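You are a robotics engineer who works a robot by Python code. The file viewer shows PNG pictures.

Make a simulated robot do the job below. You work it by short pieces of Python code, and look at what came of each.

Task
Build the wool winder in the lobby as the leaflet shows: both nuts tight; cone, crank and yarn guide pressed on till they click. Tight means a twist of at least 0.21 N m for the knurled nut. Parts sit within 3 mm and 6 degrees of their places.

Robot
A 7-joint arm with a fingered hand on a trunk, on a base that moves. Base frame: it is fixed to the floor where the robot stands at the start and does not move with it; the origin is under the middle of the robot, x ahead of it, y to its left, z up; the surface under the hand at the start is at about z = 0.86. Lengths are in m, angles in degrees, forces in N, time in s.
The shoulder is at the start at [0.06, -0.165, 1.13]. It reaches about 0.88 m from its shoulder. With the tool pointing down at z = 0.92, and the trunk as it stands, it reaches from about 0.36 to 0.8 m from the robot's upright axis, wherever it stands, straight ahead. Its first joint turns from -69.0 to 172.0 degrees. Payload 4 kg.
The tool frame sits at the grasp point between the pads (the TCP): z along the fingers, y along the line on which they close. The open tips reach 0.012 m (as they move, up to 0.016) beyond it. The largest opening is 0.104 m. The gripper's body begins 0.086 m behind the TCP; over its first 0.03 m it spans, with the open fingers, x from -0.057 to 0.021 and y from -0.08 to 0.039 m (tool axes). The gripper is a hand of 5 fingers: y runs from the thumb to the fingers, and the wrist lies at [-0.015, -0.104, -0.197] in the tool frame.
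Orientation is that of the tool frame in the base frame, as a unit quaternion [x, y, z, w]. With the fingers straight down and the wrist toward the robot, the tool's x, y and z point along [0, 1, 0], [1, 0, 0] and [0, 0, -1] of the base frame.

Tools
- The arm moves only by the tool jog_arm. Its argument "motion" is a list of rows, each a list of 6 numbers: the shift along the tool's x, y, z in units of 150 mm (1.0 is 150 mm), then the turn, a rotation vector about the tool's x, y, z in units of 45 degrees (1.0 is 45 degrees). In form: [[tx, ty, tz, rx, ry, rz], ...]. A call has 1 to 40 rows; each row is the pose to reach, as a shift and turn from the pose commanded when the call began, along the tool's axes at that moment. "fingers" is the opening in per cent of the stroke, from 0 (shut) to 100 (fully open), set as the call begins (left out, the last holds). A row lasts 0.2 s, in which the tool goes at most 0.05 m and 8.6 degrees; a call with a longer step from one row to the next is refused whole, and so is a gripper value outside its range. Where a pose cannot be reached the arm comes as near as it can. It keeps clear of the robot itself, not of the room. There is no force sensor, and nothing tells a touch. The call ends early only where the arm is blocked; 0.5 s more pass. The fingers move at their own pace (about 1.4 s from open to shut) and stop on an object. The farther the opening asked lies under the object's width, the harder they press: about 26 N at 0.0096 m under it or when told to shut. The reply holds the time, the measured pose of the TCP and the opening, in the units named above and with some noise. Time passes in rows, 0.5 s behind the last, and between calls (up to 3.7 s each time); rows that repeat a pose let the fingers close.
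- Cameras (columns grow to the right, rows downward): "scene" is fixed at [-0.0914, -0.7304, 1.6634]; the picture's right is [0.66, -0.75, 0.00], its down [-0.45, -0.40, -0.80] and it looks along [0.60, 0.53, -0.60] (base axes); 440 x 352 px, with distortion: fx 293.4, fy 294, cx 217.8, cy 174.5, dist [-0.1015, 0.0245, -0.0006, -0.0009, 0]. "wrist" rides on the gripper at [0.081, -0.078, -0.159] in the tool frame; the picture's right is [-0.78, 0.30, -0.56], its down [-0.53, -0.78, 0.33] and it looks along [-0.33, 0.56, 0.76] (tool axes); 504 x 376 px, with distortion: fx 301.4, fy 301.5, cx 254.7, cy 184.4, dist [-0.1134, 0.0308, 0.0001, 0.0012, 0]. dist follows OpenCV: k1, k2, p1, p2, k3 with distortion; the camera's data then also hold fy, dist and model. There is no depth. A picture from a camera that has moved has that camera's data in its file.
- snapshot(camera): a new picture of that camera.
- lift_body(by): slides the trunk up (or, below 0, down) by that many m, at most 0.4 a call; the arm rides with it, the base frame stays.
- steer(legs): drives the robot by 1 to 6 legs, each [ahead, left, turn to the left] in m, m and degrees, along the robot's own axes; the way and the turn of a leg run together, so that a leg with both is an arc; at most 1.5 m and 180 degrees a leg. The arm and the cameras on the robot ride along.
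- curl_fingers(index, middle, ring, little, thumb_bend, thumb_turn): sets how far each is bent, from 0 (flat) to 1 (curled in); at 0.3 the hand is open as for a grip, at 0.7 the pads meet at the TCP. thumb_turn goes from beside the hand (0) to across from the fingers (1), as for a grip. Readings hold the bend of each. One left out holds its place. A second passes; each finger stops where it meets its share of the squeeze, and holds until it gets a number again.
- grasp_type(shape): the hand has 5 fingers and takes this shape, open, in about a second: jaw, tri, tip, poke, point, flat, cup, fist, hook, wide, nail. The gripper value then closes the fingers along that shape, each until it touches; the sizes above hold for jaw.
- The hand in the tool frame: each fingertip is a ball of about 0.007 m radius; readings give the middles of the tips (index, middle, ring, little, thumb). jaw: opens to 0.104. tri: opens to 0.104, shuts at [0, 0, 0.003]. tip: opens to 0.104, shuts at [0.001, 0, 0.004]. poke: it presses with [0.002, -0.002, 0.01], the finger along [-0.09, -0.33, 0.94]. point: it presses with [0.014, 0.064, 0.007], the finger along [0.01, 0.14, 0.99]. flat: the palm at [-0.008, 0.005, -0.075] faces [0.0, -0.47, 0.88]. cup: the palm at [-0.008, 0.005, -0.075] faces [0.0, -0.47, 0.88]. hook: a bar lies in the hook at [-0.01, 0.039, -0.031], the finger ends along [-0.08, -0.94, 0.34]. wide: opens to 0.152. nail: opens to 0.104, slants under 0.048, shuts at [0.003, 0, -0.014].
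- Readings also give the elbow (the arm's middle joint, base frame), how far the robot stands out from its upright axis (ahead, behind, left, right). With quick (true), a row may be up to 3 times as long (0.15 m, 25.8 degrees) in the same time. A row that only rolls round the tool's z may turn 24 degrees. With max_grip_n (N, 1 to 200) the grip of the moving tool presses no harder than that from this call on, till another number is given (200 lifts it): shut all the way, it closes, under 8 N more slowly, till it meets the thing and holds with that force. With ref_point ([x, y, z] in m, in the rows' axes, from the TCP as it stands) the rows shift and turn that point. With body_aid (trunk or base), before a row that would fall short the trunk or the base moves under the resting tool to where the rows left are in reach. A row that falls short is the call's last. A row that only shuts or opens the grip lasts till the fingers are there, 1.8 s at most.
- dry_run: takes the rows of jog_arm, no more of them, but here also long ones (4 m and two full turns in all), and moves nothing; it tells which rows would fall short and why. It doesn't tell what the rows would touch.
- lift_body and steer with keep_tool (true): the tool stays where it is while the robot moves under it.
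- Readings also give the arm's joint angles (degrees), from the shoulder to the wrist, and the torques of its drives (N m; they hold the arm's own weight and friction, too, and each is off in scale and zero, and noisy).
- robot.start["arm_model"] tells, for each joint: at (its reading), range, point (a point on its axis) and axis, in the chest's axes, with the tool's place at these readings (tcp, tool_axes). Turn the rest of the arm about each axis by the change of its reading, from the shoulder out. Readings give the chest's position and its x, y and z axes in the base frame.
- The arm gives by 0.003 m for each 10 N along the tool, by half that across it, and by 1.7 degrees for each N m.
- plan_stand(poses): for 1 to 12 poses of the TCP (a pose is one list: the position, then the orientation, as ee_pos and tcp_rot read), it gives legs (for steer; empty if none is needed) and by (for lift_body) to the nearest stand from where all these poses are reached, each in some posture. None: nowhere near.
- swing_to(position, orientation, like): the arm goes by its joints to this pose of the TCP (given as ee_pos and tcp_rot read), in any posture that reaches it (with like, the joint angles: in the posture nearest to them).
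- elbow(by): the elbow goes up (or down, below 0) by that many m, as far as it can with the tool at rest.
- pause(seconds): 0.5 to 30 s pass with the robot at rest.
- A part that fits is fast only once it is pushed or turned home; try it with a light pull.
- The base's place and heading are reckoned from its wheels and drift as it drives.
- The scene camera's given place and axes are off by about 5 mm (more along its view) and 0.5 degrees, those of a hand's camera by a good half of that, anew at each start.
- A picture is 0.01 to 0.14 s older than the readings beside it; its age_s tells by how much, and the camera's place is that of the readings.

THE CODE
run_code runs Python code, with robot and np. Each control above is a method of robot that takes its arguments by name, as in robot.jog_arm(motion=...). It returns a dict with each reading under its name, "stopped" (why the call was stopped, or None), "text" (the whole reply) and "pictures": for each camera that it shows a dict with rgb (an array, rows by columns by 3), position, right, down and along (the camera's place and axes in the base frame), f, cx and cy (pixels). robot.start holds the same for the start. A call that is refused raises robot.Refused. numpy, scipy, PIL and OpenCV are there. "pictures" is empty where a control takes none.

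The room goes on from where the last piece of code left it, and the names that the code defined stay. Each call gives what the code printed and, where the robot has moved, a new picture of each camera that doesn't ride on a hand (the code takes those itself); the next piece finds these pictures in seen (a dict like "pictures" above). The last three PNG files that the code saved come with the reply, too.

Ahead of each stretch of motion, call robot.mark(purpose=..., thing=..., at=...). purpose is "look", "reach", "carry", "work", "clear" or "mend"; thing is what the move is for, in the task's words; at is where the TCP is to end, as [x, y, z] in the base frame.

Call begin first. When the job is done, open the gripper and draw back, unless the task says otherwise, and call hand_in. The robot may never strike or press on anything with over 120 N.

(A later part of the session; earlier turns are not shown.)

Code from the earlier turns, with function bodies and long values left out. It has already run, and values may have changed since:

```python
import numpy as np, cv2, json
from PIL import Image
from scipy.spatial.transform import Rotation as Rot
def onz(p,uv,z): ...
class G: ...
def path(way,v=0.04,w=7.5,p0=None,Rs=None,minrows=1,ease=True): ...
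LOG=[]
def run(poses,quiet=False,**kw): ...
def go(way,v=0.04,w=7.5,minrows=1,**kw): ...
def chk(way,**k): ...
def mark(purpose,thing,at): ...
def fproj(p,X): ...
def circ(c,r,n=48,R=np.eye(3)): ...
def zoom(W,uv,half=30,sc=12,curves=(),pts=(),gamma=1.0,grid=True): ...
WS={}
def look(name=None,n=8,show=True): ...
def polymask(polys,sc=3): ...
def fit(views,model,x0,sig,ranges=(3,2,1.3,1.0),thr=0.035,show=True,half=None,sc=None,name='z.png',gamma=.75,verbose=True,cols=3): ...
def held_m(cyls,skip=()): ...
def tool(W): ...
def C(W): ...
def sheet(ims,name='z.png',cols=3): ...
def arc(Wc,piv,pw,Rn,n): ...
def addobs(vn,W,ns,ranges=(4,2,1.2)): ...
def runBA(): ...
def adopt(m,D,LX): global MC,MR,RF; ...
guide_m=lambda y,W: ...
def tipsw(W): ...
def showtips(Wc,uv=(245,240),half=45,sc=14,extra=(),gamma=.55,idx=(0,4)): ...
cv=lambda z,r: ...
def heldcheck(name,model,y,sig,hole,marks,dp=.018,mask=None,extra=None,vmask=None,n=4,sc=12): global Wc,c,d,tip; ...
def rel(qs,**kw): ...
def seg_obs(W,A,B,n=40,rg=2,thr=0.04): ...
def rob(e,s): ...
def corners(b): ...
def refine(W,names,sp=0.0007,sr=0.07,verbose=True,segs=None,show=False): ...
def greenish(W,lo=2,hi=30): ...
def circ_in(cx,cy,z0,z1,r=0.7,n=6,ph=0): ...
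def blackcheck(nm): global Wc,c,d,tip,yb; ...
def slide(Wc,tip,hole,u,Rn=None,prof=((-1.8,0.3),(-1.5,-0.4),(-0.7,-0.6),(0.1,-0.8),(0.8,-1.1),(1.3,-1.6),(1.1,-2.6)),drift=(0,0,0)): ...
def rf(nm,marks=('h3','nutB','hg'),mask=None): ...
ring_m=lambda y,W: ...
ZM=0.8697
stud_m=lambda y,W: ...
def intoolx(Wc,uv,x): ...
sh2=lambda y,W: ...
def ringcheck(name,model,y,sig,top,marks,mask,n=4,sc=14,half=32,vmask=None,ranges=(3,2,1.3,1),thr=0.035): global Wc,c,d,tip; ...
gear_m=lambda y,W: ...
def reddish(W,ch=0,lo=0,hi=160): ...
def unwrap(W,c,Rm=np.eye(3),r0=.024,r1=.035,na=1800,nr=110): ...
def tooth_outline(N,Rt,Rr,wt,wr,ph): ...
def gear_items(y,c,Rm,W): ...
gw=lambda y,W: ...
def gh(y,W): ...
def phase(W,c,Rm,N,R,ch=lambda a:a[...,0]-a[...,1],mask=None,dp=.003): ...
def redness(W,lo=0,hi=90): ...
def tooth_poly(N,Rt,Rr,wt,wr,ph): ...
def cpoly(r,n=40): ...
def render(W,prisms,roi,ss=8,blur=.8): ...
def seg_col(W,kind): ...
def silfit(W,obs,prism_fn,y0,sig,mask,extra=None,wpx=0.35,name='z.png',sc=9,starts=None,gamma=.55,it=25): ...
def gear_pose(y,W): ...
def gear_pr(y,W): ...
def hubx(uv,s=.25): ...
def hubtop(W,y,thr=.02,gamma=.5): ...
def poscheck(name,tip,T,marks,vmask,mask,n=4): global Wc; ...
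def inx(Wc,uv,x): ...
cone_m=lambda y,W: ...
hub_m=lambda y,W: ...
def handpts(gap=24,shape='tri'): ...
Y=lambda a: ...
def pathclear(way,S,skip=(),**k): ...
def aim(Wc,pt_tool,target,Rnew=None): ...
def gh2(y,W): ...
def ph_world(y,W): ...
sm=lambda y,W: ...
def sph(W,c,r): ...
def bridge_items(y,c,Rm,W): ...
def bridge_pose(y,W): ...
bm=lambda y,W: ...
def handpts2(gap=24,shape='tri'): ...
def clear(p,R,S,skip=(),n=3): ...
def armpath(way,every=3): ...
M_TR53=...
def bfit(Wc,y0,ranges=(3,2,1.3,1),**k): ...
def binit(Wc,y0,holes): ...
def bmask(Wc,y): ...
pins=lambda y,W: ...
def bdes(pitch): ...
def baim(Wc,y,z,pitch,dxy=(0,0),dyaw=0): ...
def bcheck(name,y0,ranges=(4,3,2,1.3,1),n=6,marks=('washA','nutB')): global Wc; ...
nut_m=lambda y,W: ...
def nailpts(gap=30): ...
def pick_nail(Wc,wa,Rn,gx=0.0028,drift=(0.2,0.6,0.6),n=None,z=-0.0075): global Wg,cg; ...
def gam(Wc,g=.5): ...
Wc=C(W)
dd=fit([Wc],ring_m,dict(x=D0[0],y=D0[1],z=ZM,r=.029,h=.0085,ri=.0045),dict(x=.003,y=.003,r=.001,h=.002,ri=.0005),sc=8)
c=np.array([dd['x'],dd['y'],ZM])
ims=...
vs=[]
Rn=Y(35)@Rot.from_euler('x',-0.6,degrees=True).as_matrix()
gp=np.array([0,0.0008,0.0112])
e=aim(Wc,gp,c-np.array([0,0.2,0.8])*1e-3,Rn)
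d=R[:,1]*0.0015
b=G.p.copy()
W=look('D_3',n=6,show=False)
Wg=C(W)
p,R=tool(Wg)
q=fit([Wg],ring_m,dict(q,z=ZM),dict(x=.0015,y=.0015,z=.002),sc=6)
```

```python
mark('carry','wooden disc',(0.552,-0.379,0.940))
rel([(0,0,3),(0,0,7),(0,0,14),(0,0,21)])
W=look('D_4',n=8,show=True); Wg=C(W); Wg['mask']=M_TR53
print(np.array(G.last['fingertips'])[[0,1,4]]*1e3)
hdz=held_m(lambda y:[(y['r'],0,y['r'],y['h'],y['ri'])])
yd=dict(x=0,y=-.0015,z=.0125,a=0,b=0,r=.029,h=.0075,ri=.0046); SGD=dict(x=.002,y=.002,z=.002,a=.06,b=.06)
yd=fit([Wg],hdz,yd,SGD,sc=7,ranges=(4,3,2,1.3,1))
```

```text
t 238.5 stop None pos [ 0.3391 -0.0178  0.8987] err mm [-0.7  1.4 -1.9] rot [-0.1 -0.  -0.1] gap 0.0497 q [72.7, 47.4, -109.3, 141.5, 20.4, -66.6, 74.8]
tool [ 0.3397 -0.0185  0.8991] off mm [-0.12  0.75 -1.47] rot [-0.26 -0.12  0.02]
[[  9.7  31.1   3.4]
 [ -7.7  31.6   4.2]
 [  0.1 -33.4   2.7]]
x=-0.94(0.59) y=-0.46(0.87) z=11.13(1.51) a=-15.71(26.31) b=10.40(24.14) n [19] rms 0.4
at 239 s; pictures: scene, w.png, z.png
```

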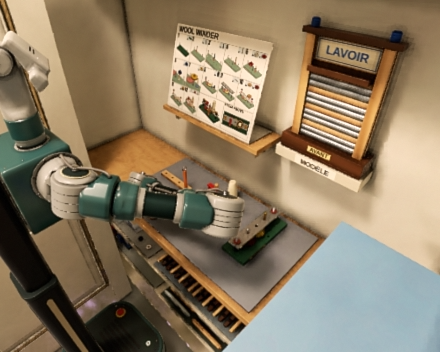

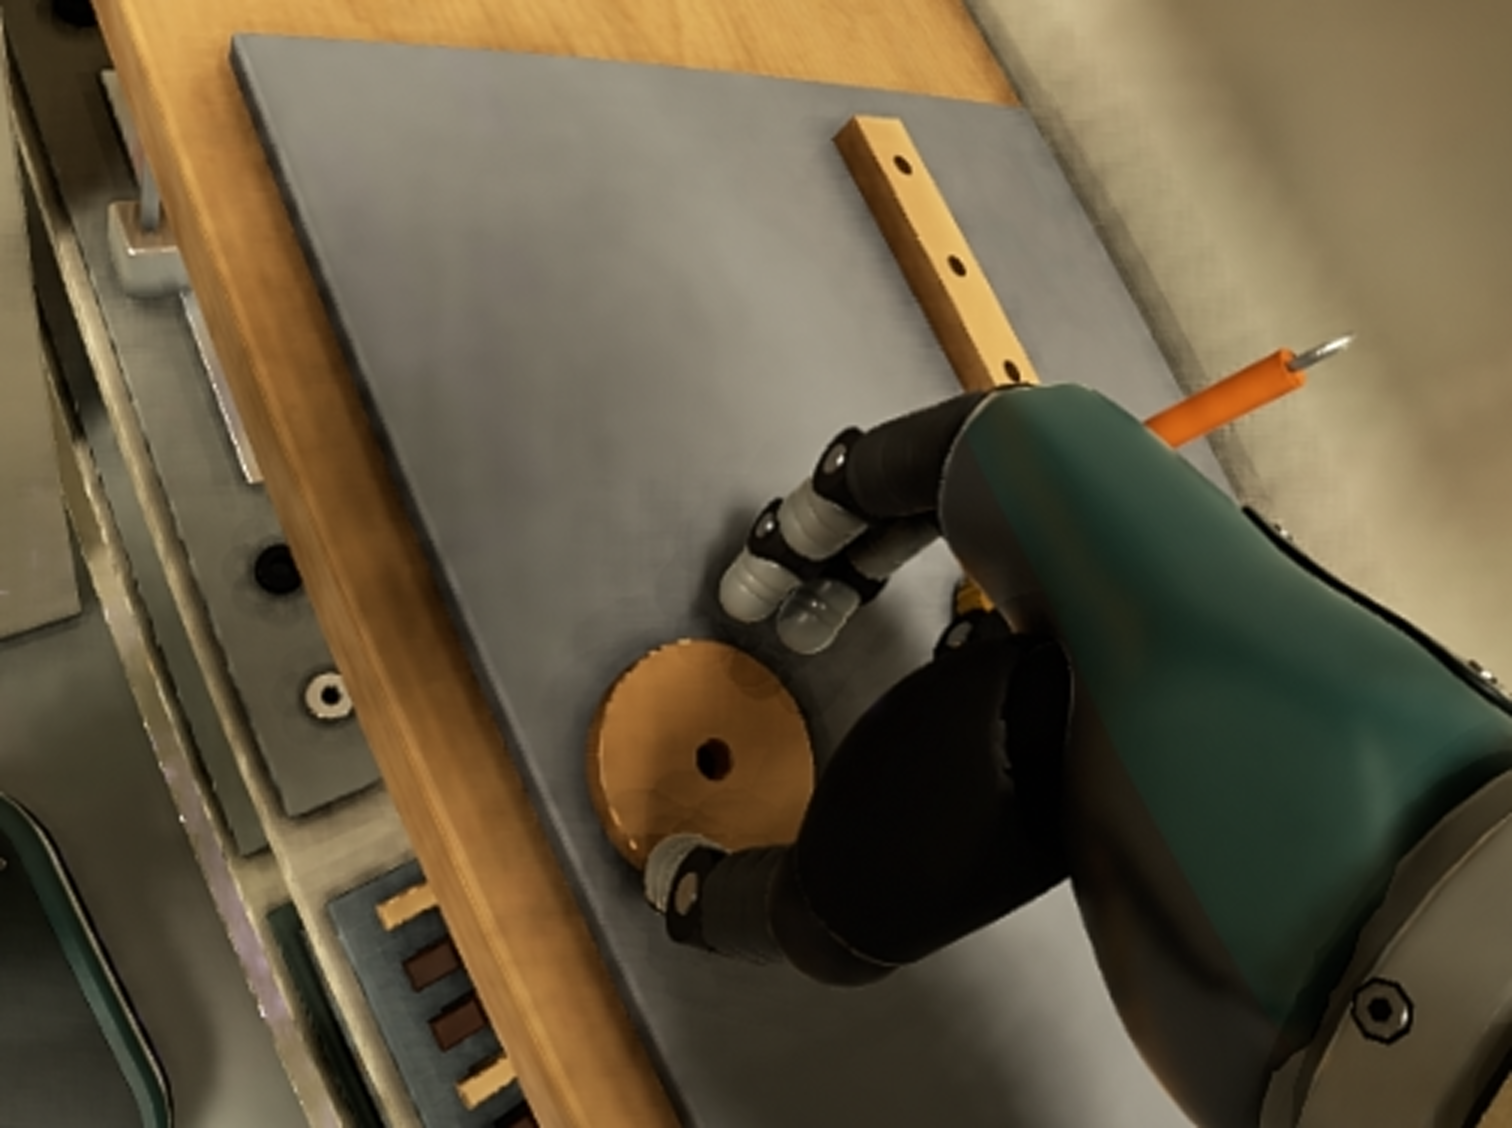

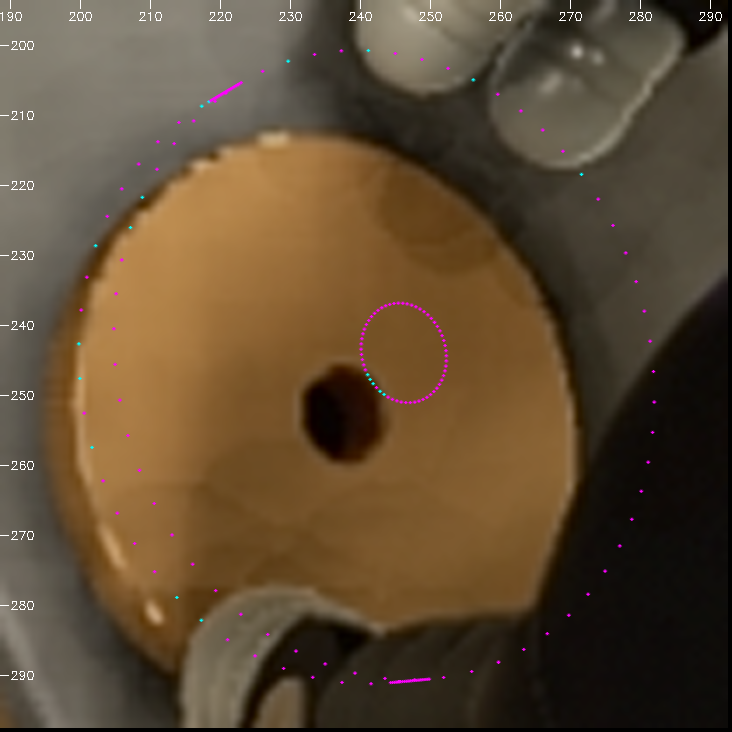

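```python
print(G.p, G.last['t'], G.last['finger_gap'])
W=look('D_4',n=10,show=False); Wc=C(W)
Wc['mask']=polymask([[(640,830),(800,830),(810,750),(940,650),(950,400),(1512,400),(1512,1128),(640,1128)],[(715,560),(830,430),(1000,380),(950,560),(820,660),(715,620)]])
X=onz(Wc,(237.7,252.8),ZM+.0075); print(X)
dd=fit([Wc],ring_m,dict(dd,x=X[0],y=X[1],h=.0075,r=.029),dict(x=.002,y=.002,h=.001,z=.001),sc=7)
# mat edge: top edge pixels
ims=[]
for yy in (-0.06,-0.02,0.03):
    ims.append(zoom(Wc,fproj(Wc,[0.302+0.06*yy,yy,ZM])[0],20,14,[np.array([[x0+0.06*t,t,ZM] for t in np.linspace(-0.1,0.1,20)]) for x0 in (0.298,0.302,0.306)],gamma=.6))
sheet(ims,'a.png')
```

```text
[ 0.3398 -0.0192  0.9006] 238.5 0.0497
tool [ 0.3397 -0.0185  0.8991] off mm [-0.12  0.75 -1.47] rot [-0.26 -0.12  0.02]
[ 0.3424 -0.0239  0.8772]
x=342.40(0.28) y=-23.95(0.08) h=6.92(0.35) z=869.96(0.63) n [92] rms 0.39
at 239 s; pictures: z.png, a.png
```

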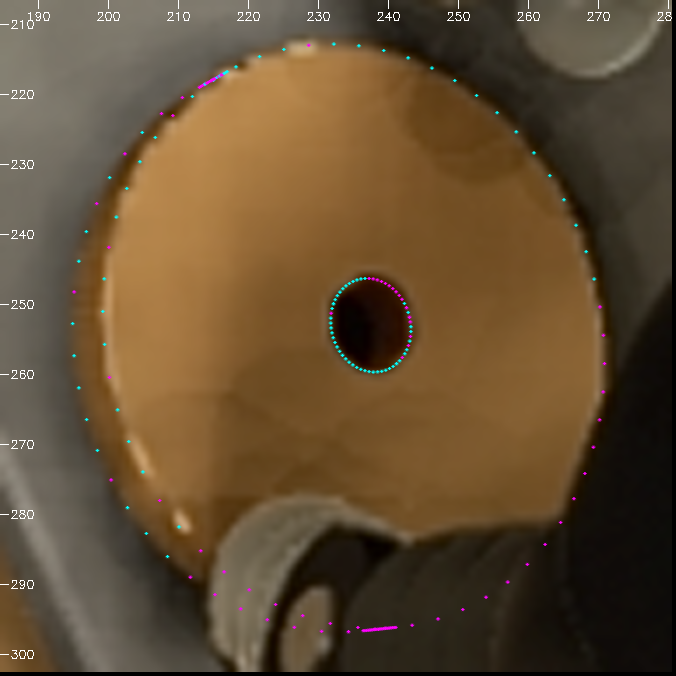

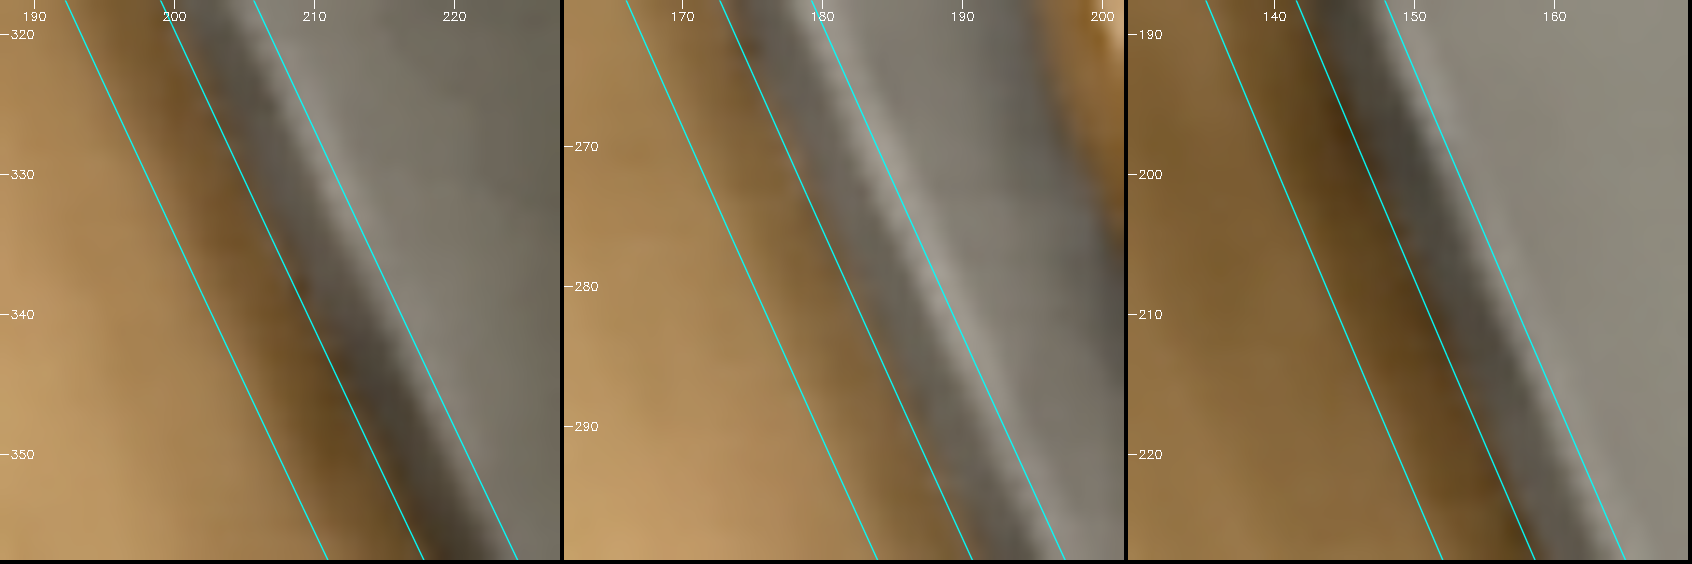

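```python
c=np.array([dd['x'],dd['y'],ZM])
Rn=Y(6)@Rot.from_euler('x',-1.8,degrees=True).as_matrix()
u=Rn[:,1].copy(); u[2]=0; u/=np.linalg.norm(u)
fp=np.array([0,0.0445,0.0041])   # middle of the two fingertips at 72 %
def at(s,h): return aim(Wc,fp,c+u*s*1e-3+np.array([0,0,h*1e-3]),Rn)
p,R=tool(Wc)
hy=0.0026  # extra z offset expected after going down
w1=at(39,24); w2=at(38.5,12-hy*1e3); w3=at(38,7-hy*1e3); w4=at(31,6.6-hy*1e3)
for w in (w1,w2,w3,w4): print(w[0])
chk([w1,w2,w3,w4],v=0.01); armpath([w1,w2,w3,w4])
```

```text
[ 0.3369 -0.0253  0.8979]
[ 0.3364 -0.0253  0.8833]
[ 0.3359 -0.0254  0.8783]
[ 0.329  -0.0261  0.8779]
8 every row is in reach

[  66.   49. -102.  142.   20.  -70.   73.] 0.0 elbow [ 0.28 -0.41  1.14] wrist [ 0.26 -0.09  1.1 ]
[ 50.  42. -91. 143.  12. -93.  84.] 0.0 elbow [ 0.26 -0.38  1.07] wrist [ 0.23 -0.06  1.09]
[ 42.  41. -89. 141.   5. -96.  85.] 0.0 elbow [ 0.24 -0.37  1.04]
at 239 s; pictures: scene
```

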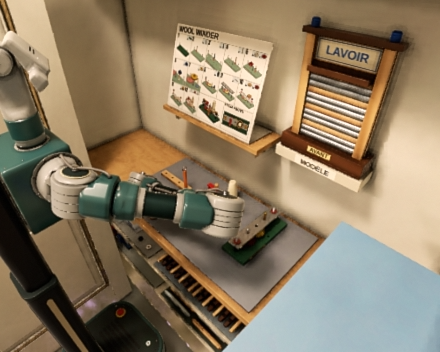

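```python
mark('mend','wooden disc',c+[-0.013,0,0.012])
run(path([w1],v=0.01,w=7.5)+path([w2,w3],v=0.007,p0=w1[0],Rs=w1[1]),fingers=72)
W=look('D_5',n=8,show=True); Wg=C(W); Wg['mask']=M_TR53; p,R=tool(Wg)
q=fit([Wg],ring_m,dict(dd,h=.007,z=ZM),dict(x=.0015,y=.0015,z=.002),sc=6); cg=R.T@(np.array([q['x'],q['y'],q['z']])-p); print('in tool',cg*1e3)
ft=np.array(G.last['fingertips'])[[0,1,4]]; print(ft*1e3); print('tips rel. disc bottom centre',((p+ft@R.T)-[q['x'],q['y'],q['z']])*1e3)
```

```text
t 240.8 stop None pos [ 0.3361 -0.0241  0.88  ] err mm [0.2 1.3 1.7] rot [-0.1 -0.5  0.2] gap 0.0736 q [61.7, 38.0, -106.8, 140.6, 10.7, -94.7, 100.4]
tool [ 0.3365 -0.023   0.8796] off mm [0.53 2.44 1.28] rot [-0.17 -0.46  0.23]
x=342.62(0.14) y=-23.12(0.12) z=870.50(0.28) n [137] rms 0.39
in tool [-0.841   5.7189  9.2807]
[[  9.   44.2   4.3]
 [ -8.1  44.5   2.9]
 [  0.  -45.2   2.9]]
tips rel. disc bottom centre [[ 36.9624  13.9153   6.5265]
 [ 39.0553  -3.0594   7.9187]
 [-50.9236  -4.7018   4.3399]]
at 241 s; pictures: scene, w.png, z.png
```

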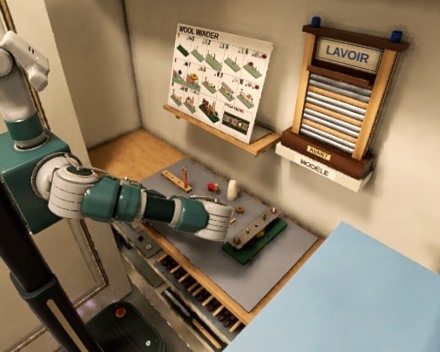

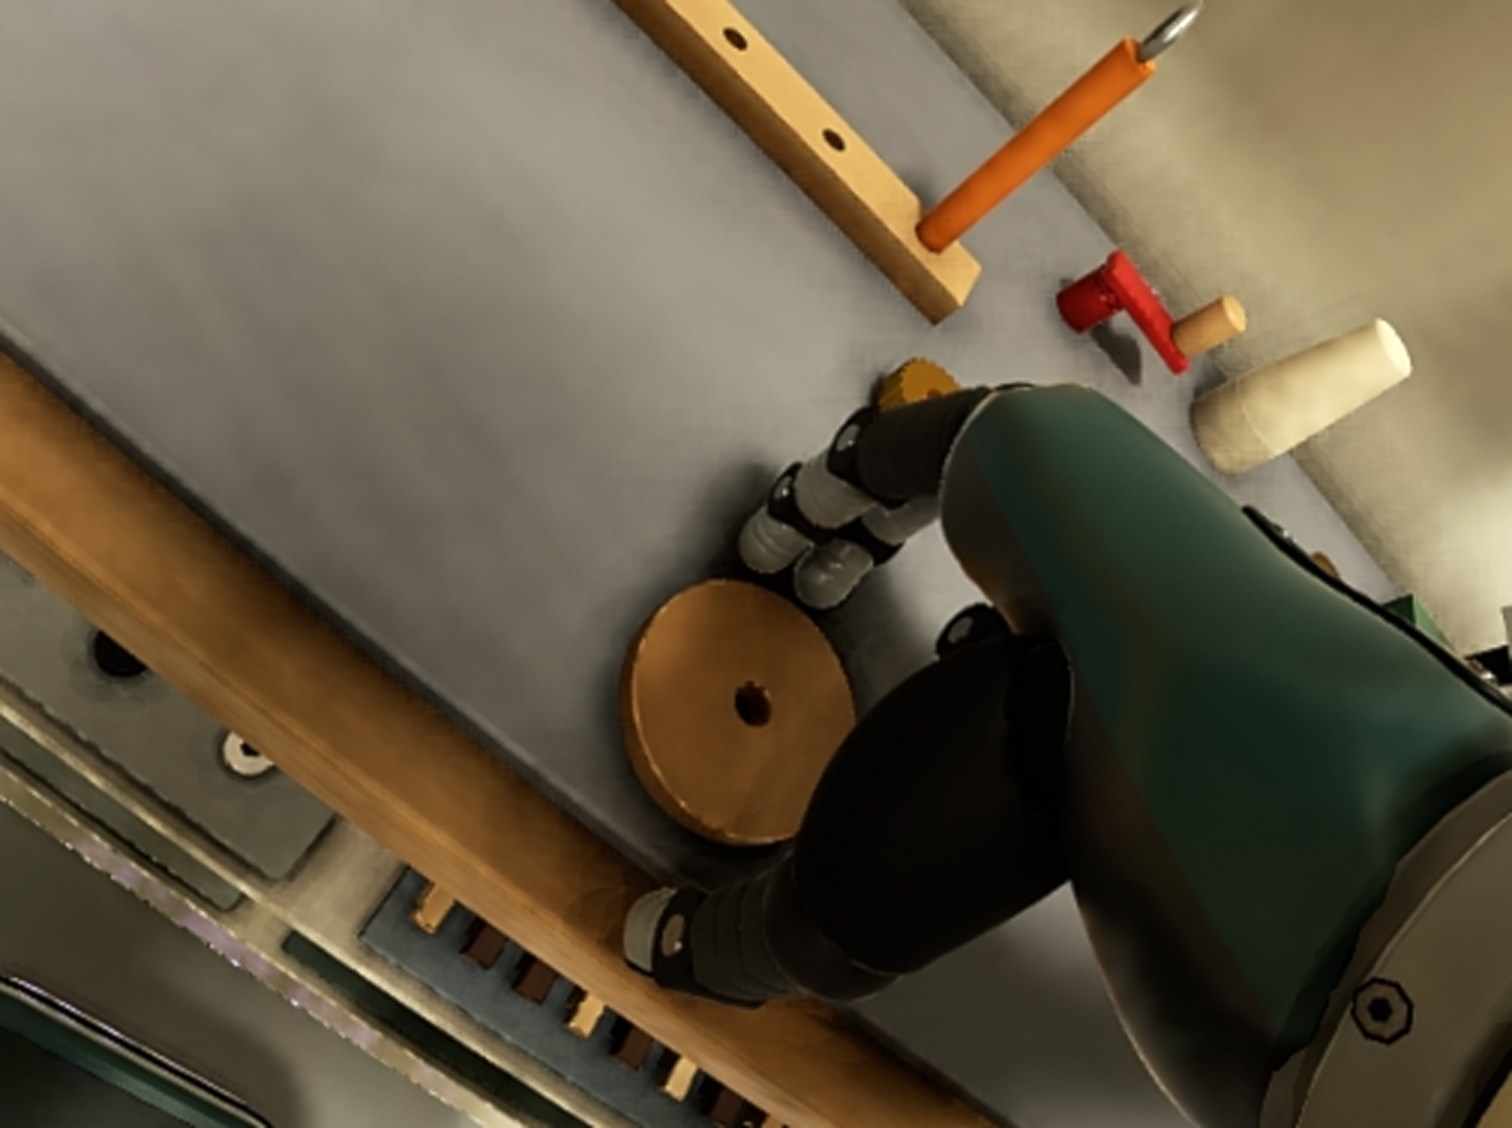

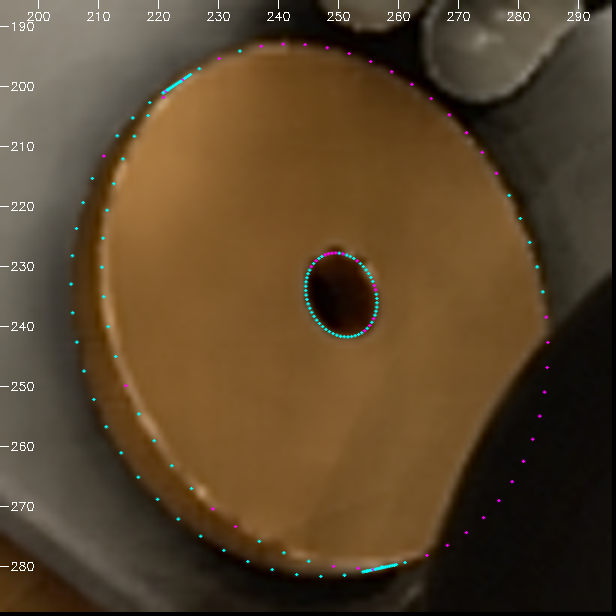

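```python
b=G.p.copy(); d=-u*0.0087+R[:,0]*(-0.0008); d[2]=-0.0003
run([(b+d*.4,G.R),(b+d,G.R)])
run([(b+d+[0,0,-0.0007],G.R)]*6,fingers=47,max_grip_n=9)
W=look('D_6',n=8,show=False); Wg=C(W); Wg['mask']=M_TR53; p,R=tool(Wg)
X=p+R@np.array([0,0,0.0095])
q=fit([Wg],ring_m,dict(dd,x=X[0],y=X[1],h=.007,z=ZM),dict(x=.002,y=.002,z=.002),sc=6,ranges=(5,3,2,1.3,1)); cg=R.T@(np.array([q['x'],q['y'],q['z']])-p); print('in tool',cg*1e3)
ft=np.array(G.last['fingertips'])[[0,1,4]]; print(ft*1e3); print('tips rel. disc bottom centre',((p+ft@R.T)-[q['x'],q['y'],q['z']])*1e3)
Image.fromarray(showtips(Wg,(245,240),70,8,idx=(0,1,4))).save('a.png')
```

```text
t 241.7 stop None pos [ 0.3288 -0.0265  0.8797] err mm [1.4 0.6 1.7] rot [ 0.1 -0.7  0.2] gap 0.0751 q [60.8, 38.1, -107.5, 141.8, 9.2, -95.9, 100.8]
t 243.9 stop None pos [ 0.3291 -0.0268  0.8802] err mm [1.7 0.3 2.9] rot [ 0.1 -0.6  0. ] gap 0.049 q [60.8, 38.2, -107.4, 141.9, 9.2, -95.9, 100.9]
tool [ 0.3282 -0.0264  0.8802] off mm [0.8  0.68 2.9 ] rot [ 0.07 -0.66 -0.05]
x=327.89(0.86) y=-27.46(0.39) z=869.69(1.75) n [24] rms 0.21
in tool [-1.0505 -0.8522 10.4405]
[[  9.   29.3   3.5]
 [ -9.5  37.    3.9]
 [ -0.2 -29.6   2.9]]
tips rel. disc bottom centre [[ 28.6225  13.0418   8.3068]
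 [ 38.206   -4.5603   8.1531]
 [-28.9797  -2.1919   6.2759]]
at 244 s; pictures: scene, z.png, a.png
```

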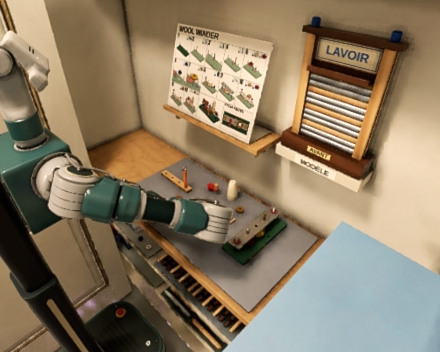

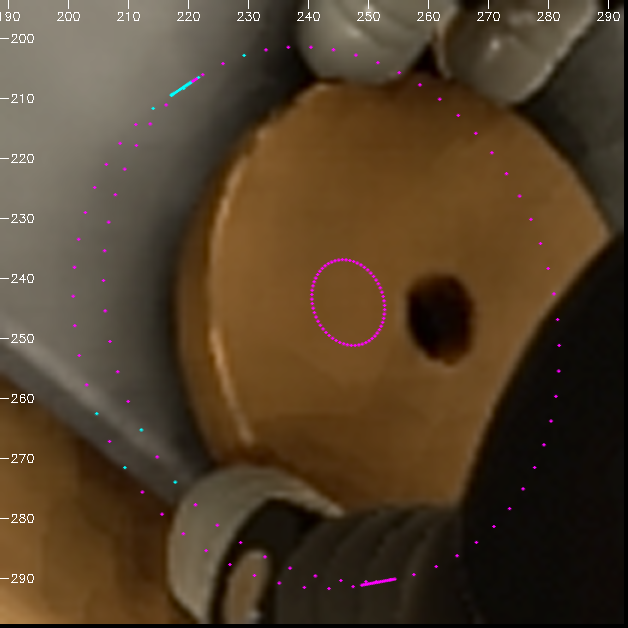

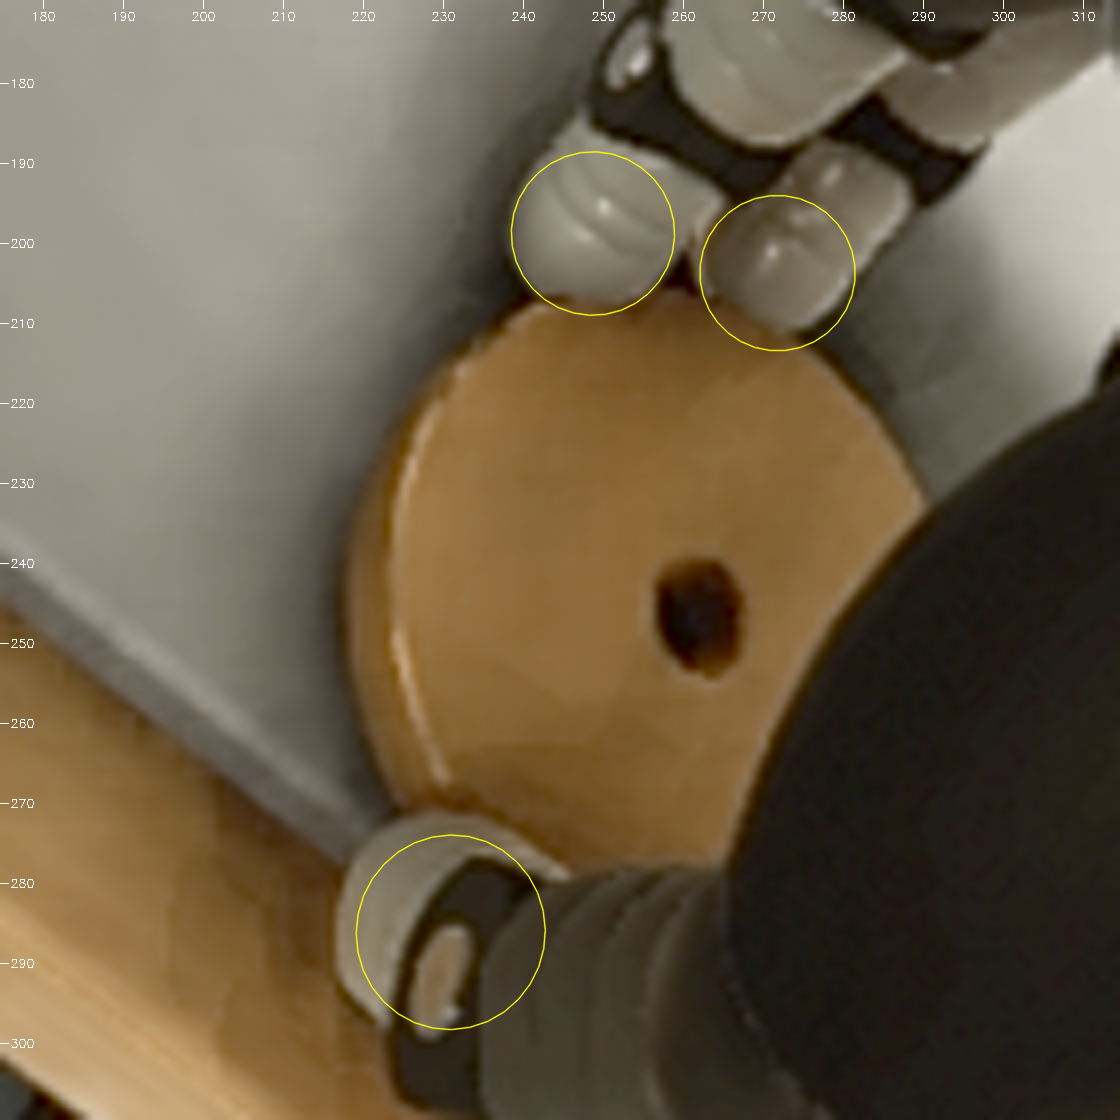

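```python
M_D6=polymask([[(640,810),(700,805),(800,830),(800,780),(870,690),(950,640),(950,400),(1512,400),(1512,1128),(640,1128)],[(715,560),(830,430),(1000,380),(950,560),(820,640),(780,622),(735,622),(715,610)]])
Wg['mask']=M_D6
X=onz(Wg,(262,246.7),ZM+.007)
q=fit([Wg],ring_m,dict(dd,x=X[0],y=X[1],h=.007,z=ZM,a=0,b=0),dict(x=.002,y=.002,z=.002,a=.03,b=.03),sc=6); cg=R.T@(np.array([q['x'],q['y'],q['z']])-p); print('in tool',cg*1e3)
print('tips rel. disc bottom centre',((p+ft@R.T)-[q['x'],q['y'],q['z']])*1e3)
print('edge dist',q['x']-(0.3045+0.06*q['y']))
print(G.last['text'])
```

```text
x=332.25(0.47) y=-37.76(0.31) z=871.18(0.67) a=-8.22(12.26) b=2.58(11.03) n [68] rms 0.34
in tool [-11.7405   2.4843   9.0487]
tips rel. disc bottom centre [[ 24.2607  23.3432   6.8232]
 [ 33.8441   5.7411   6.6695]
 [-33.3416   8.1095   4.7923]]
edge dist 0.03001970772184437
t: 243.9
ee_pos: [0.3291, -0.0268, 0.8802]
tcp_rot: [0.669, 0.743, 0.018, 0.012]
finger_gap: 0.049
shape: tri
bend: [0.53, 0.47, 0.97, 0.98, 0.53, 1.0]
fingertips: [[0.009, 0.0293, 0.0035], [-0.0095, 0.037, 0.0039], [-0.0249, -0.0056, -0.0581], [-0.0361, -0.0076, -0.0639], [-0.0002, -0.0296, 0.0029]]
joint angles: [60.8, 38.2, -107.4, 141.9, 9.2, -95.9, 100.9]
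joint torques: [7.97, 1.76, 2.09, 3.73, 0.31, 0.07, -0.07]
elbow: [0.3031, -0.3612, 1.0973]
joints allow a turn about the tool's z of: [20.0, -80.0]
trunk travel left (down, up): [-0.734, 0.176]
robot x, y, heading: [-0.0014, 0.0002, 0.3]
stands out: [0.397, 0.24, 0.24, 0.434]
chest position: [0.0009, -0.0017, 1.2396]
chest axes: [[1.0, 0.0, -0.0017], [0.0, 1.0, 0.0021], [0.0017, -0.0021, 1.0]]
at 244 s; pictures: z.png
```

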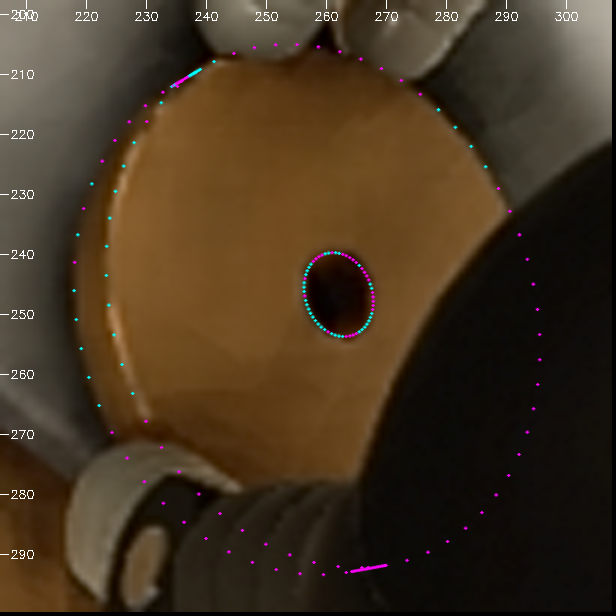

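```python
b=G.p.copy(); d=R[:,0]*(-0.0127)+u*(-0.0003); d[2]=0
up=np.array([0,0,0.0022])
run([(b+up,G.R)]*3+[(b+up+d*.4,G.R),(b+up+d,G.R),(b+d+[0,0,0.0008],G.R)],fingers=64)
W=look('D_7',n=8,show=False); Wg=C(W); Wg['mask']=M_D6; p,R=tool(Wg)
q=fit([Wg],ring_m,dict(q,z=ZM,a=0,b=0),dict(x=.002,y=.002,z=.002),sc=6,ranges=(5,3,2,1.3,1)); cg=R.T@(np.array([q['x'],q['y'],q['z']])-p); print('in tool',cg*1e3)
ft=np.array(G.last['fingertips'])[[0,1,4]]; print(ft*1e3); print('tips rel. disc bottom centre',((p+ft@R.T)-[q['x'],q['y'],q['z']])*1e3)
Image.fromarray(showtips(Wg,(245,240),70,8,idx=(0,1,4))).save('a.png')
```

```text
t 245.6 stop None pos [ 0.3294 -0.0399  0.8792] err mm [ 1.  -0.1  1.1] rot [ 0.  -0.4  0.2] gap 0.0707 q [61.8, 41.1, -108.3, 142.6, 9.1, -93.6, 100.4]
tool [ 0.3276 -0.0387  0.8799] off mm [-0.76  1.06  1.85] rot [-0.06 -0.28  0.2 ]
x=330.46(0.28) y=-38.29(0.15) z=869.83(0.46) n [100] rms 0.43
in tool [ 0.0743  2.4704 10.1813]
[[  8.8  41.2   3.9]
 [ -8.4  48.    4. ]
 [ -0.1 -40.4   3.4]]
tips rel. disc bottom centre [[ 37.3094  12.7944   7.7383]
 [ 45.9221  -3.5733   7.8327]
 [-42.8204  -4.8333   5.1906]]
at 246 s; pictures: scene, z.png, a.png
```

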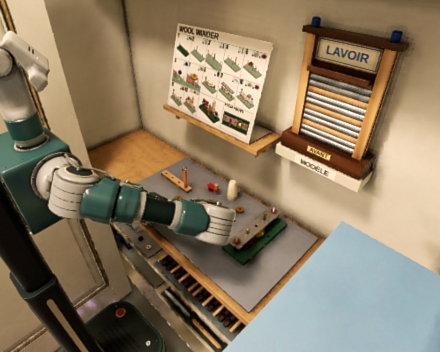

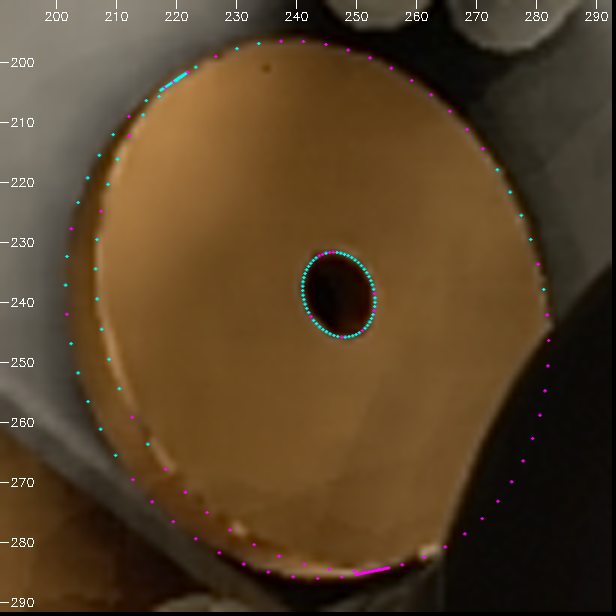

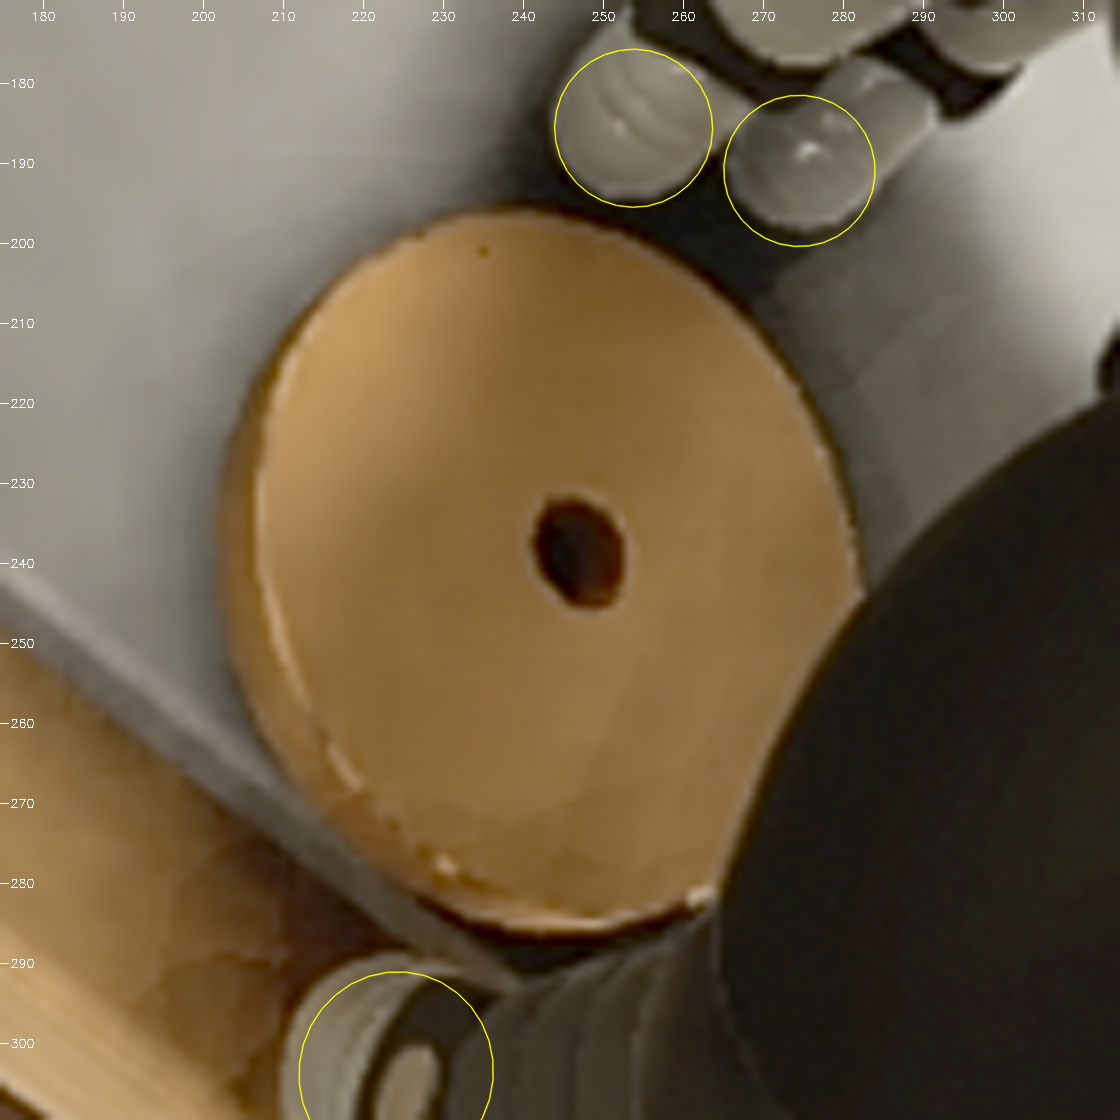

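```python
fs=[]
for i in range(6):
    r=robot.snapshot(camera='wrist'); 
    if 'fingertips' in r: fs.append(np.array(r['fingertips'])[[0,1,4]]*1e3)
print([k for k in r.keys()])
if fs: print(np.mean(fs,0).round(1), np.std(fs,0).round(2), r.get('bend'), r['t'], r['finger_gap'])
for p_,R_,r_ in LOG:
    if r_.get('shape')=='tri': print(r_['t'],r_['finger_gap'],r_['bend'],(np.array(r_['fingertips'])[[0,1,4],1]*1e3).round(1))
```

```text
['stopped', 'text', 'taken', 'pictures']
13.4 0.0337 [0.59, 0.58, 0.95, 0.96, 0.56, 1.0] [ 21.2  23.2 -23.8]
14.4 0.0209 [0.61, 0.62, 0.95, 0.96, 0.62, 1.0] [ 18.1  18.7 -18.5]
15.0 0.021 [0.61, 0.61, 0.95, 0.96, 0.62, 1.0] [ 18.1  18.7 -18.5]
16.3 0.0002 [0.7, 0.71, 0.96, 0.97, 0.7, 1.0] [ 7.   4.3 -2.9]
17.8 0.0002 [0.71, 0.71, 1.0, 1.0, 0.71, 1.0] [4.4 3.2 1.4]
21.5 0.0002 [0.71, 0.71, 1.0, 1.0, 0.7, 1.0] [4.4 3.2 1.9]
22.7 0.0002 [0.71, 0.71, 1.0, 1.0, 0.7, 1.0] [4.4 3.2 1.9]
23.6 0.0002 [0.71, 0.71, 1.0, 1.0, 0.7, 1.0] [4.4 3.2 1.9]
24.8 0.0002 [0.71, 0.71, 1.0, 1.0, 0.7, 1.0] [4.4 3.2 1.9]
25.5 0.0002 [0.71, 0.71, 1.0, 1.0, 0.7, 1.0] [4.4 3.2 3.3]
26.3 0.0002 [0.71, 0.71, 1.0, 1.0, 0.7, 1.0] [4.4 3.2 3.3]
27.3 0.0002 [0.71, 0.71, 1.0, 1.0, 0.7, 1.0] [4.4 3.2 3.3]
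28.1 0.0002 [0.71, 0.71, 1.0, 1.0, 0.7, 1.0] [4.3 3.2 0.6]
29.2 0.0002 [0.71, 0.71, 1.0, 1.0, 0.7, 1.0] [4.3 3.2 2.4]
30.6 0.0002 [0.71, 0.71, 1.0, 1.0, 0.7, 1.0] [2.9 2.6 2.4]
31.8 0.0002 [0.71, 0.71, 1.0, 1.0, 0.7, 1.0] [2.9 2.6 2.5]
33.0 0.0002 [0.71, 0.71, 1.0, 1.0, 0.7, 1.0] [2.9 2.6 2.5]
34.6 0.0002 [0.71, 0.71, 1.0, 1.0, 0.7, 1.0] [2.9 2.6 1.8]
35.7 0.0002 [0.71, 0.71, 1.0, 1.0, 0.7, 1.0] [2.9 2.6 1.8]
36.5 0.0006 [0.71, 0.71, 1.0, 1.0, 0.71, 1.0] [ 5.7  4.  -3. ]
39.9 0.0293 [0.59, 0.59, 0.95, 0.96, 0.58, 1.0] [ 20.9  21.5 -22. ]
101.5 0.0363 [0.56, 0.57, 0.95, 0.96, 0.56, 1.0] [ 25.4  24.1 -25.2]
102.8 0.0137 [0.67, 0.66, 0.99, 1.0, 0.65, 1.0] [ 11.8  12.  -11.5]
104.1 0.0141 [0.66, 0.66, 1.0, 1.0, 0.65, 1.0] [ 11.8  12.  -11.5]
105.9 0.014 [0.66, 0.66, 1.0, 1.0, 0.65, 1.0] [ 11.8  12.  -11.5]
107.4 0.0155 [0.67, 0.67, 1.0, 1.0, 0.64, 1.0] [ 11.8  12.  -11.5]
108.5 0.0151 [0.67, 0.67, 1.0, 1.0, 0.64, 1.0] [ 11.8  11.6 -11.5]
110.0 0.0127 [0.68, 0.67, 1.0, 1.0, 0.65, 1.0] [ 10.6  11.6 -11.8]
111.5 0.0321 [0.57, 0.59, 0.96, 0.97, 0.57, 1.0] [ 23.9  21.3 -24.2]
112.4 0.0282 [0.58, 0.58, 0.95, 0.96, 0.59, 1.0] [ 22.1  21.8 -22.4]
114.9 0.0291 [0.58, 0.58, 0.95, 0.96, 0.59, 1.0] [ 22.1  21.8 -22.4]
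116.1 0.0227 [0.61, 0.62, 0.95, 0.96, 0.62, 1.0] [ 18.6  18.3 -18.9]
117.2 0.0145 [0.65, 0.66, 0.97, 0.98, 0.64, 1.0] [ 12.8  12.4 -13. ]
118.6 0.0127 [0.66, 0.66, 1.0, 1.0, 0.65, 1.0] [ 11.7  13.2 -12.9]
121.1 0.0113 [0.66, 0.66, 1.0, 1.0, 0.66, 1.0] [ 11.6  11.7 -11.8]
122.6 0.0126 [0.68, 0.67, 1.0, 1.0, 0.65, 1.0] [ 11.2  11.7 -12.9]
123.4 0.0127 [0.68, 0.67, 1.0, 1.0, 0.65, 1.0] [ 11.2  11.5 -12.9]
124.9 0.0121 [0.68, 0.68, 1.0, 1.0, 0.66, 1.0] [ 11.2  10.7 -13. ]
125.8 0.0186 [0.65, 0.65, 1.0, 1.0, 0.63, 1.0] [ 15.6  14.2 -17.2]
127.1 0.0312 [0.58, 0.58, 0.95, 0.96, 0.58, 1.0] [ 23.9  22.9 -23.8]
131.4 0.0312 [0.58, 0.58, 0.95, 0.96, 0.58, 1.0] [ 23.9  22.9 -23.8]
132.9 0.0247 [0.61, 0.61, 0.95, 0.96, 0.6, 1.0] [ 17.9  17.6 -20. ]
134.0 0.0124 [0.66, 0.66, 0.96, 0.96, 0.64, 1.0] [ 11.6  12.7 -15.3]
135.3 0.0124 [0.67, 0.68, 1.0, 1.0, 0.64, 1.0] [ 11.5   9.8 -13.9]
139.5 0.0121 [0.68, 0.68, 1.0, 1.0, 0.64, 1.0] [  9.6   9.8 -14.2]
141.2 0.0121 [0.68, 0.68, 1.0, 1.0, 0.64, 1.0] [  9.6   9.8 -14.2]
142.9 0.012 [0.68, 0.68, 1.0, 1.0, 0.64, 1.0] [  9.6   9.8 -14.2]
143.8 0.012 [0.68, 0.68, 1.0, 1.0, 0.64, 1.0] [  9.6   9.8 -14.2]
145.3 0.0273 [0.59, 0.62, 0.96, 0.97, 0.59, 1.0] [ 22.4  17.6 -20. ]
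146.2 0.0253 [0.6, 0.6, 0.95, 0.96, 0.6, 1.0] [ 20.3  19.8 -20.3]
148.1 0.0258 [0.6, 0.6, 0.95, 0.96, 0.6, 1.0] [ 20.3  19.8 -20.3]
149.2 0.0258 [0.6, 0.6, 0.95, 0.96, 0.6, 1.0] [ 20.3  19.8 -20.3]
150.5 0.0139 [0.65, 0.65, 0.98, 0.99, 0.64, 1.0] [ 14.2  12.3 -13.2]
151.7 0.0146 [0.66, 0.66, 1.0, 1.0, 0.65, 1.0] [ 12.8  12.3 -14.2]
153.8 0.0146 [0.66, 0.66, 1.0, 1.0, 0.65, 1.0] [ 12.8  12.3 -14.2]
155.3 0.014 [0.66, 0.66, 1.0, 1.0, 0.65, 1.0] [ 12.9  12.3 -14.2]
156.8 0.0139 [0.66, 0.66, 1.0, 1.0, 0.65, 1.0] [ 12.9  12.3 -14.2]
158.3 0.0283 [0.59, 0.59, 0.96, 0.97, 0.59, 1.0] [ 21.4  21.3 -22. ]
159.2 0.0285 [0.59, 0.59, 0.95, 0.96, 0.59, 1.0] [ 21.4  21.3 -22. ]
163.0 0.0285 [0.59, 0.59, 0.95, 0.96, 0.59, 1.0] [ 21.4  21.3 -22. ]
164.2 0.0285 [0.59, 0.59, 0.95, 0.96, 0.59, 1.0] [ 21.4  21.3 -22. ]
165.5 0.0141 [0.66, 0.65, 0.98, 1.0, 0.64, 1.0] [ 12.1  14.4 -13. ]
169.8 0.0131 [0.67, 0.65, 1.0, 1.0, 0.64, 1.0] [ 11.1  14.1 -13. ]
171.5 0.0131 [0.67, 0.65, 1.0, 1.0, 0.64, 1.0] [ 11.1  14.1 -13. ]
173.5 0.0115 [0.66, 0.64, 1.0, 1.0, 0.66, 1.0] [ 12.1  14.2 -12.8]
175.0 0.0272 [0.59, 0.59, 0.97, 0.97, 0.6, 1.0] [ 20.7  22.1 -21.9]
175.9 0.0272 [0.59, 0.59, 0.95, 0.96, 0.6, 1.0] [ 20.7  22.1 -21.9]
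178.4 0.0532 [0.49, 0.49, 0.95, 0.96, 0.5, 1.0] [ 34.   36.1 -34.5]
179.7 0.0541 [0.49, 0.49, 0.95, 0.96, 0.5, 1.0] [ 34.   33.1 -35.9]
180.6 0.0384 [0.58, 0.58, 0.98, 0.99, 0.56, 1.0] [ 23.4  23.6 -22.2]
181.7 0.0343 [0.57, 0.58, 0.98, 0.99, 0.57, 1.0] [ 22.4  23.6 -23.4]
183.1 0.0512 [0.51, 0.5, 0.95, 0.96, 0.5, 1.0] [ 31.8  33.1 -34. ]
235.5 0.0685 [0.43, 0.44, 0.95, 0.97, 0.44, 0.99] [ 42.3  41.3 -40.3]
237.2 0.0534 [0.53, 0.5, 0.96, 0.97, 0.48, 1.0] [ 30.2  33.1 -38.2]
238.5 0.0497 [0.52, 0.51, 0.96, 0.97, 0.51, 1.0] [ 31.1  31.6 -33.4]
240.8 0.0736 [0.41, 0.41, 0.95, 0.96, 0.42, 0.99] [ 44.2  44.5 -45.2]
241.7 0.0751 [0.41, 0.39, 0.95, 0.96, 0.41, 0.99] [ 44.2  47.6 -45.2]
243.9 0.049 [0.53, 0.47, 0.97, 0.98, 0.53, 1.0] [ 29.3  37.  -29.6]
245.6 0.0707 [0.44, 0.38, 0.95, 0.96, 0.44, 0.99] [ 41.2  48.  -40.4]
at 246 s; pictures: none, as the robot has not moved
```

```python
b=G.p.copy()
run([(b+[0,0,0.0016],G.R)]*6,fingers=47,max_grip_n=9)
W=look('D_8',n=8,show=False); Wg=C(W); Wg['mask']=M_D6; p,R=tool(Wg)
q=fit([Wg],ring_m,dict(q,z=ZM,a=0,b=0),dict(x=.002,y=.002,z=.002),sc=6,ranges=(5,3,2,1.3,1)); cg=R.T@(np.array([q['x'],q['y'],q['z']])-p); print('in tool',cg*1e3)
ft=np.array(G.last['fingertips'])[[0,1,4]]; print(ft*1e3,G.last['bend']); e=((p+ft@R.T)-[q['x'],q['y'],q['z']])*1e3; print('tips rel. disc bottom centre',e,np.hypot(e[:,0],e[:,1]))
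Image.fromarray(showtips(Wg,(245,240),70,8,idx=(0,1,4))).save('a.png')
```

```text
t 247.3 stop None pos [ 0.3277 -0.0403  0.8818] err mm [-0.7 -0.5  2.1] rot [ 0.  -0.2  0. ] gap 0.0488 q [61.9, 41.1, -108.2, 142.8, 9.4, -93.9, 100.5]
tool [ 0.328  -0.0401  0.8806] off mm [-0.42 -0.32  0.92] rot [-0.12 -0.28  0.06]
x=330.94(0.57) y=-37.77(0.33) z=868.89(1.02) n [17] rms 0.22
in tool [ 1.9594  2.7549 11.8173]
[[  9.6  30.6   4.5]
 [ -8.7  34.2   4.5]
 [  0.2 -32.    3.4]] [0.52, 0.5, 0.99, 1.0, 0.52, 1.0]
tips rel. disc bottom centre [[ 26.5997  10.4823   8.3578]
 [ 32.1053  -7.3371   8.4484]
 [-34.6598  -5.4579   7.1247]] [28.5906 32.933  35.0869]
at 247 s; pictures: scene, z.png, a.png
```

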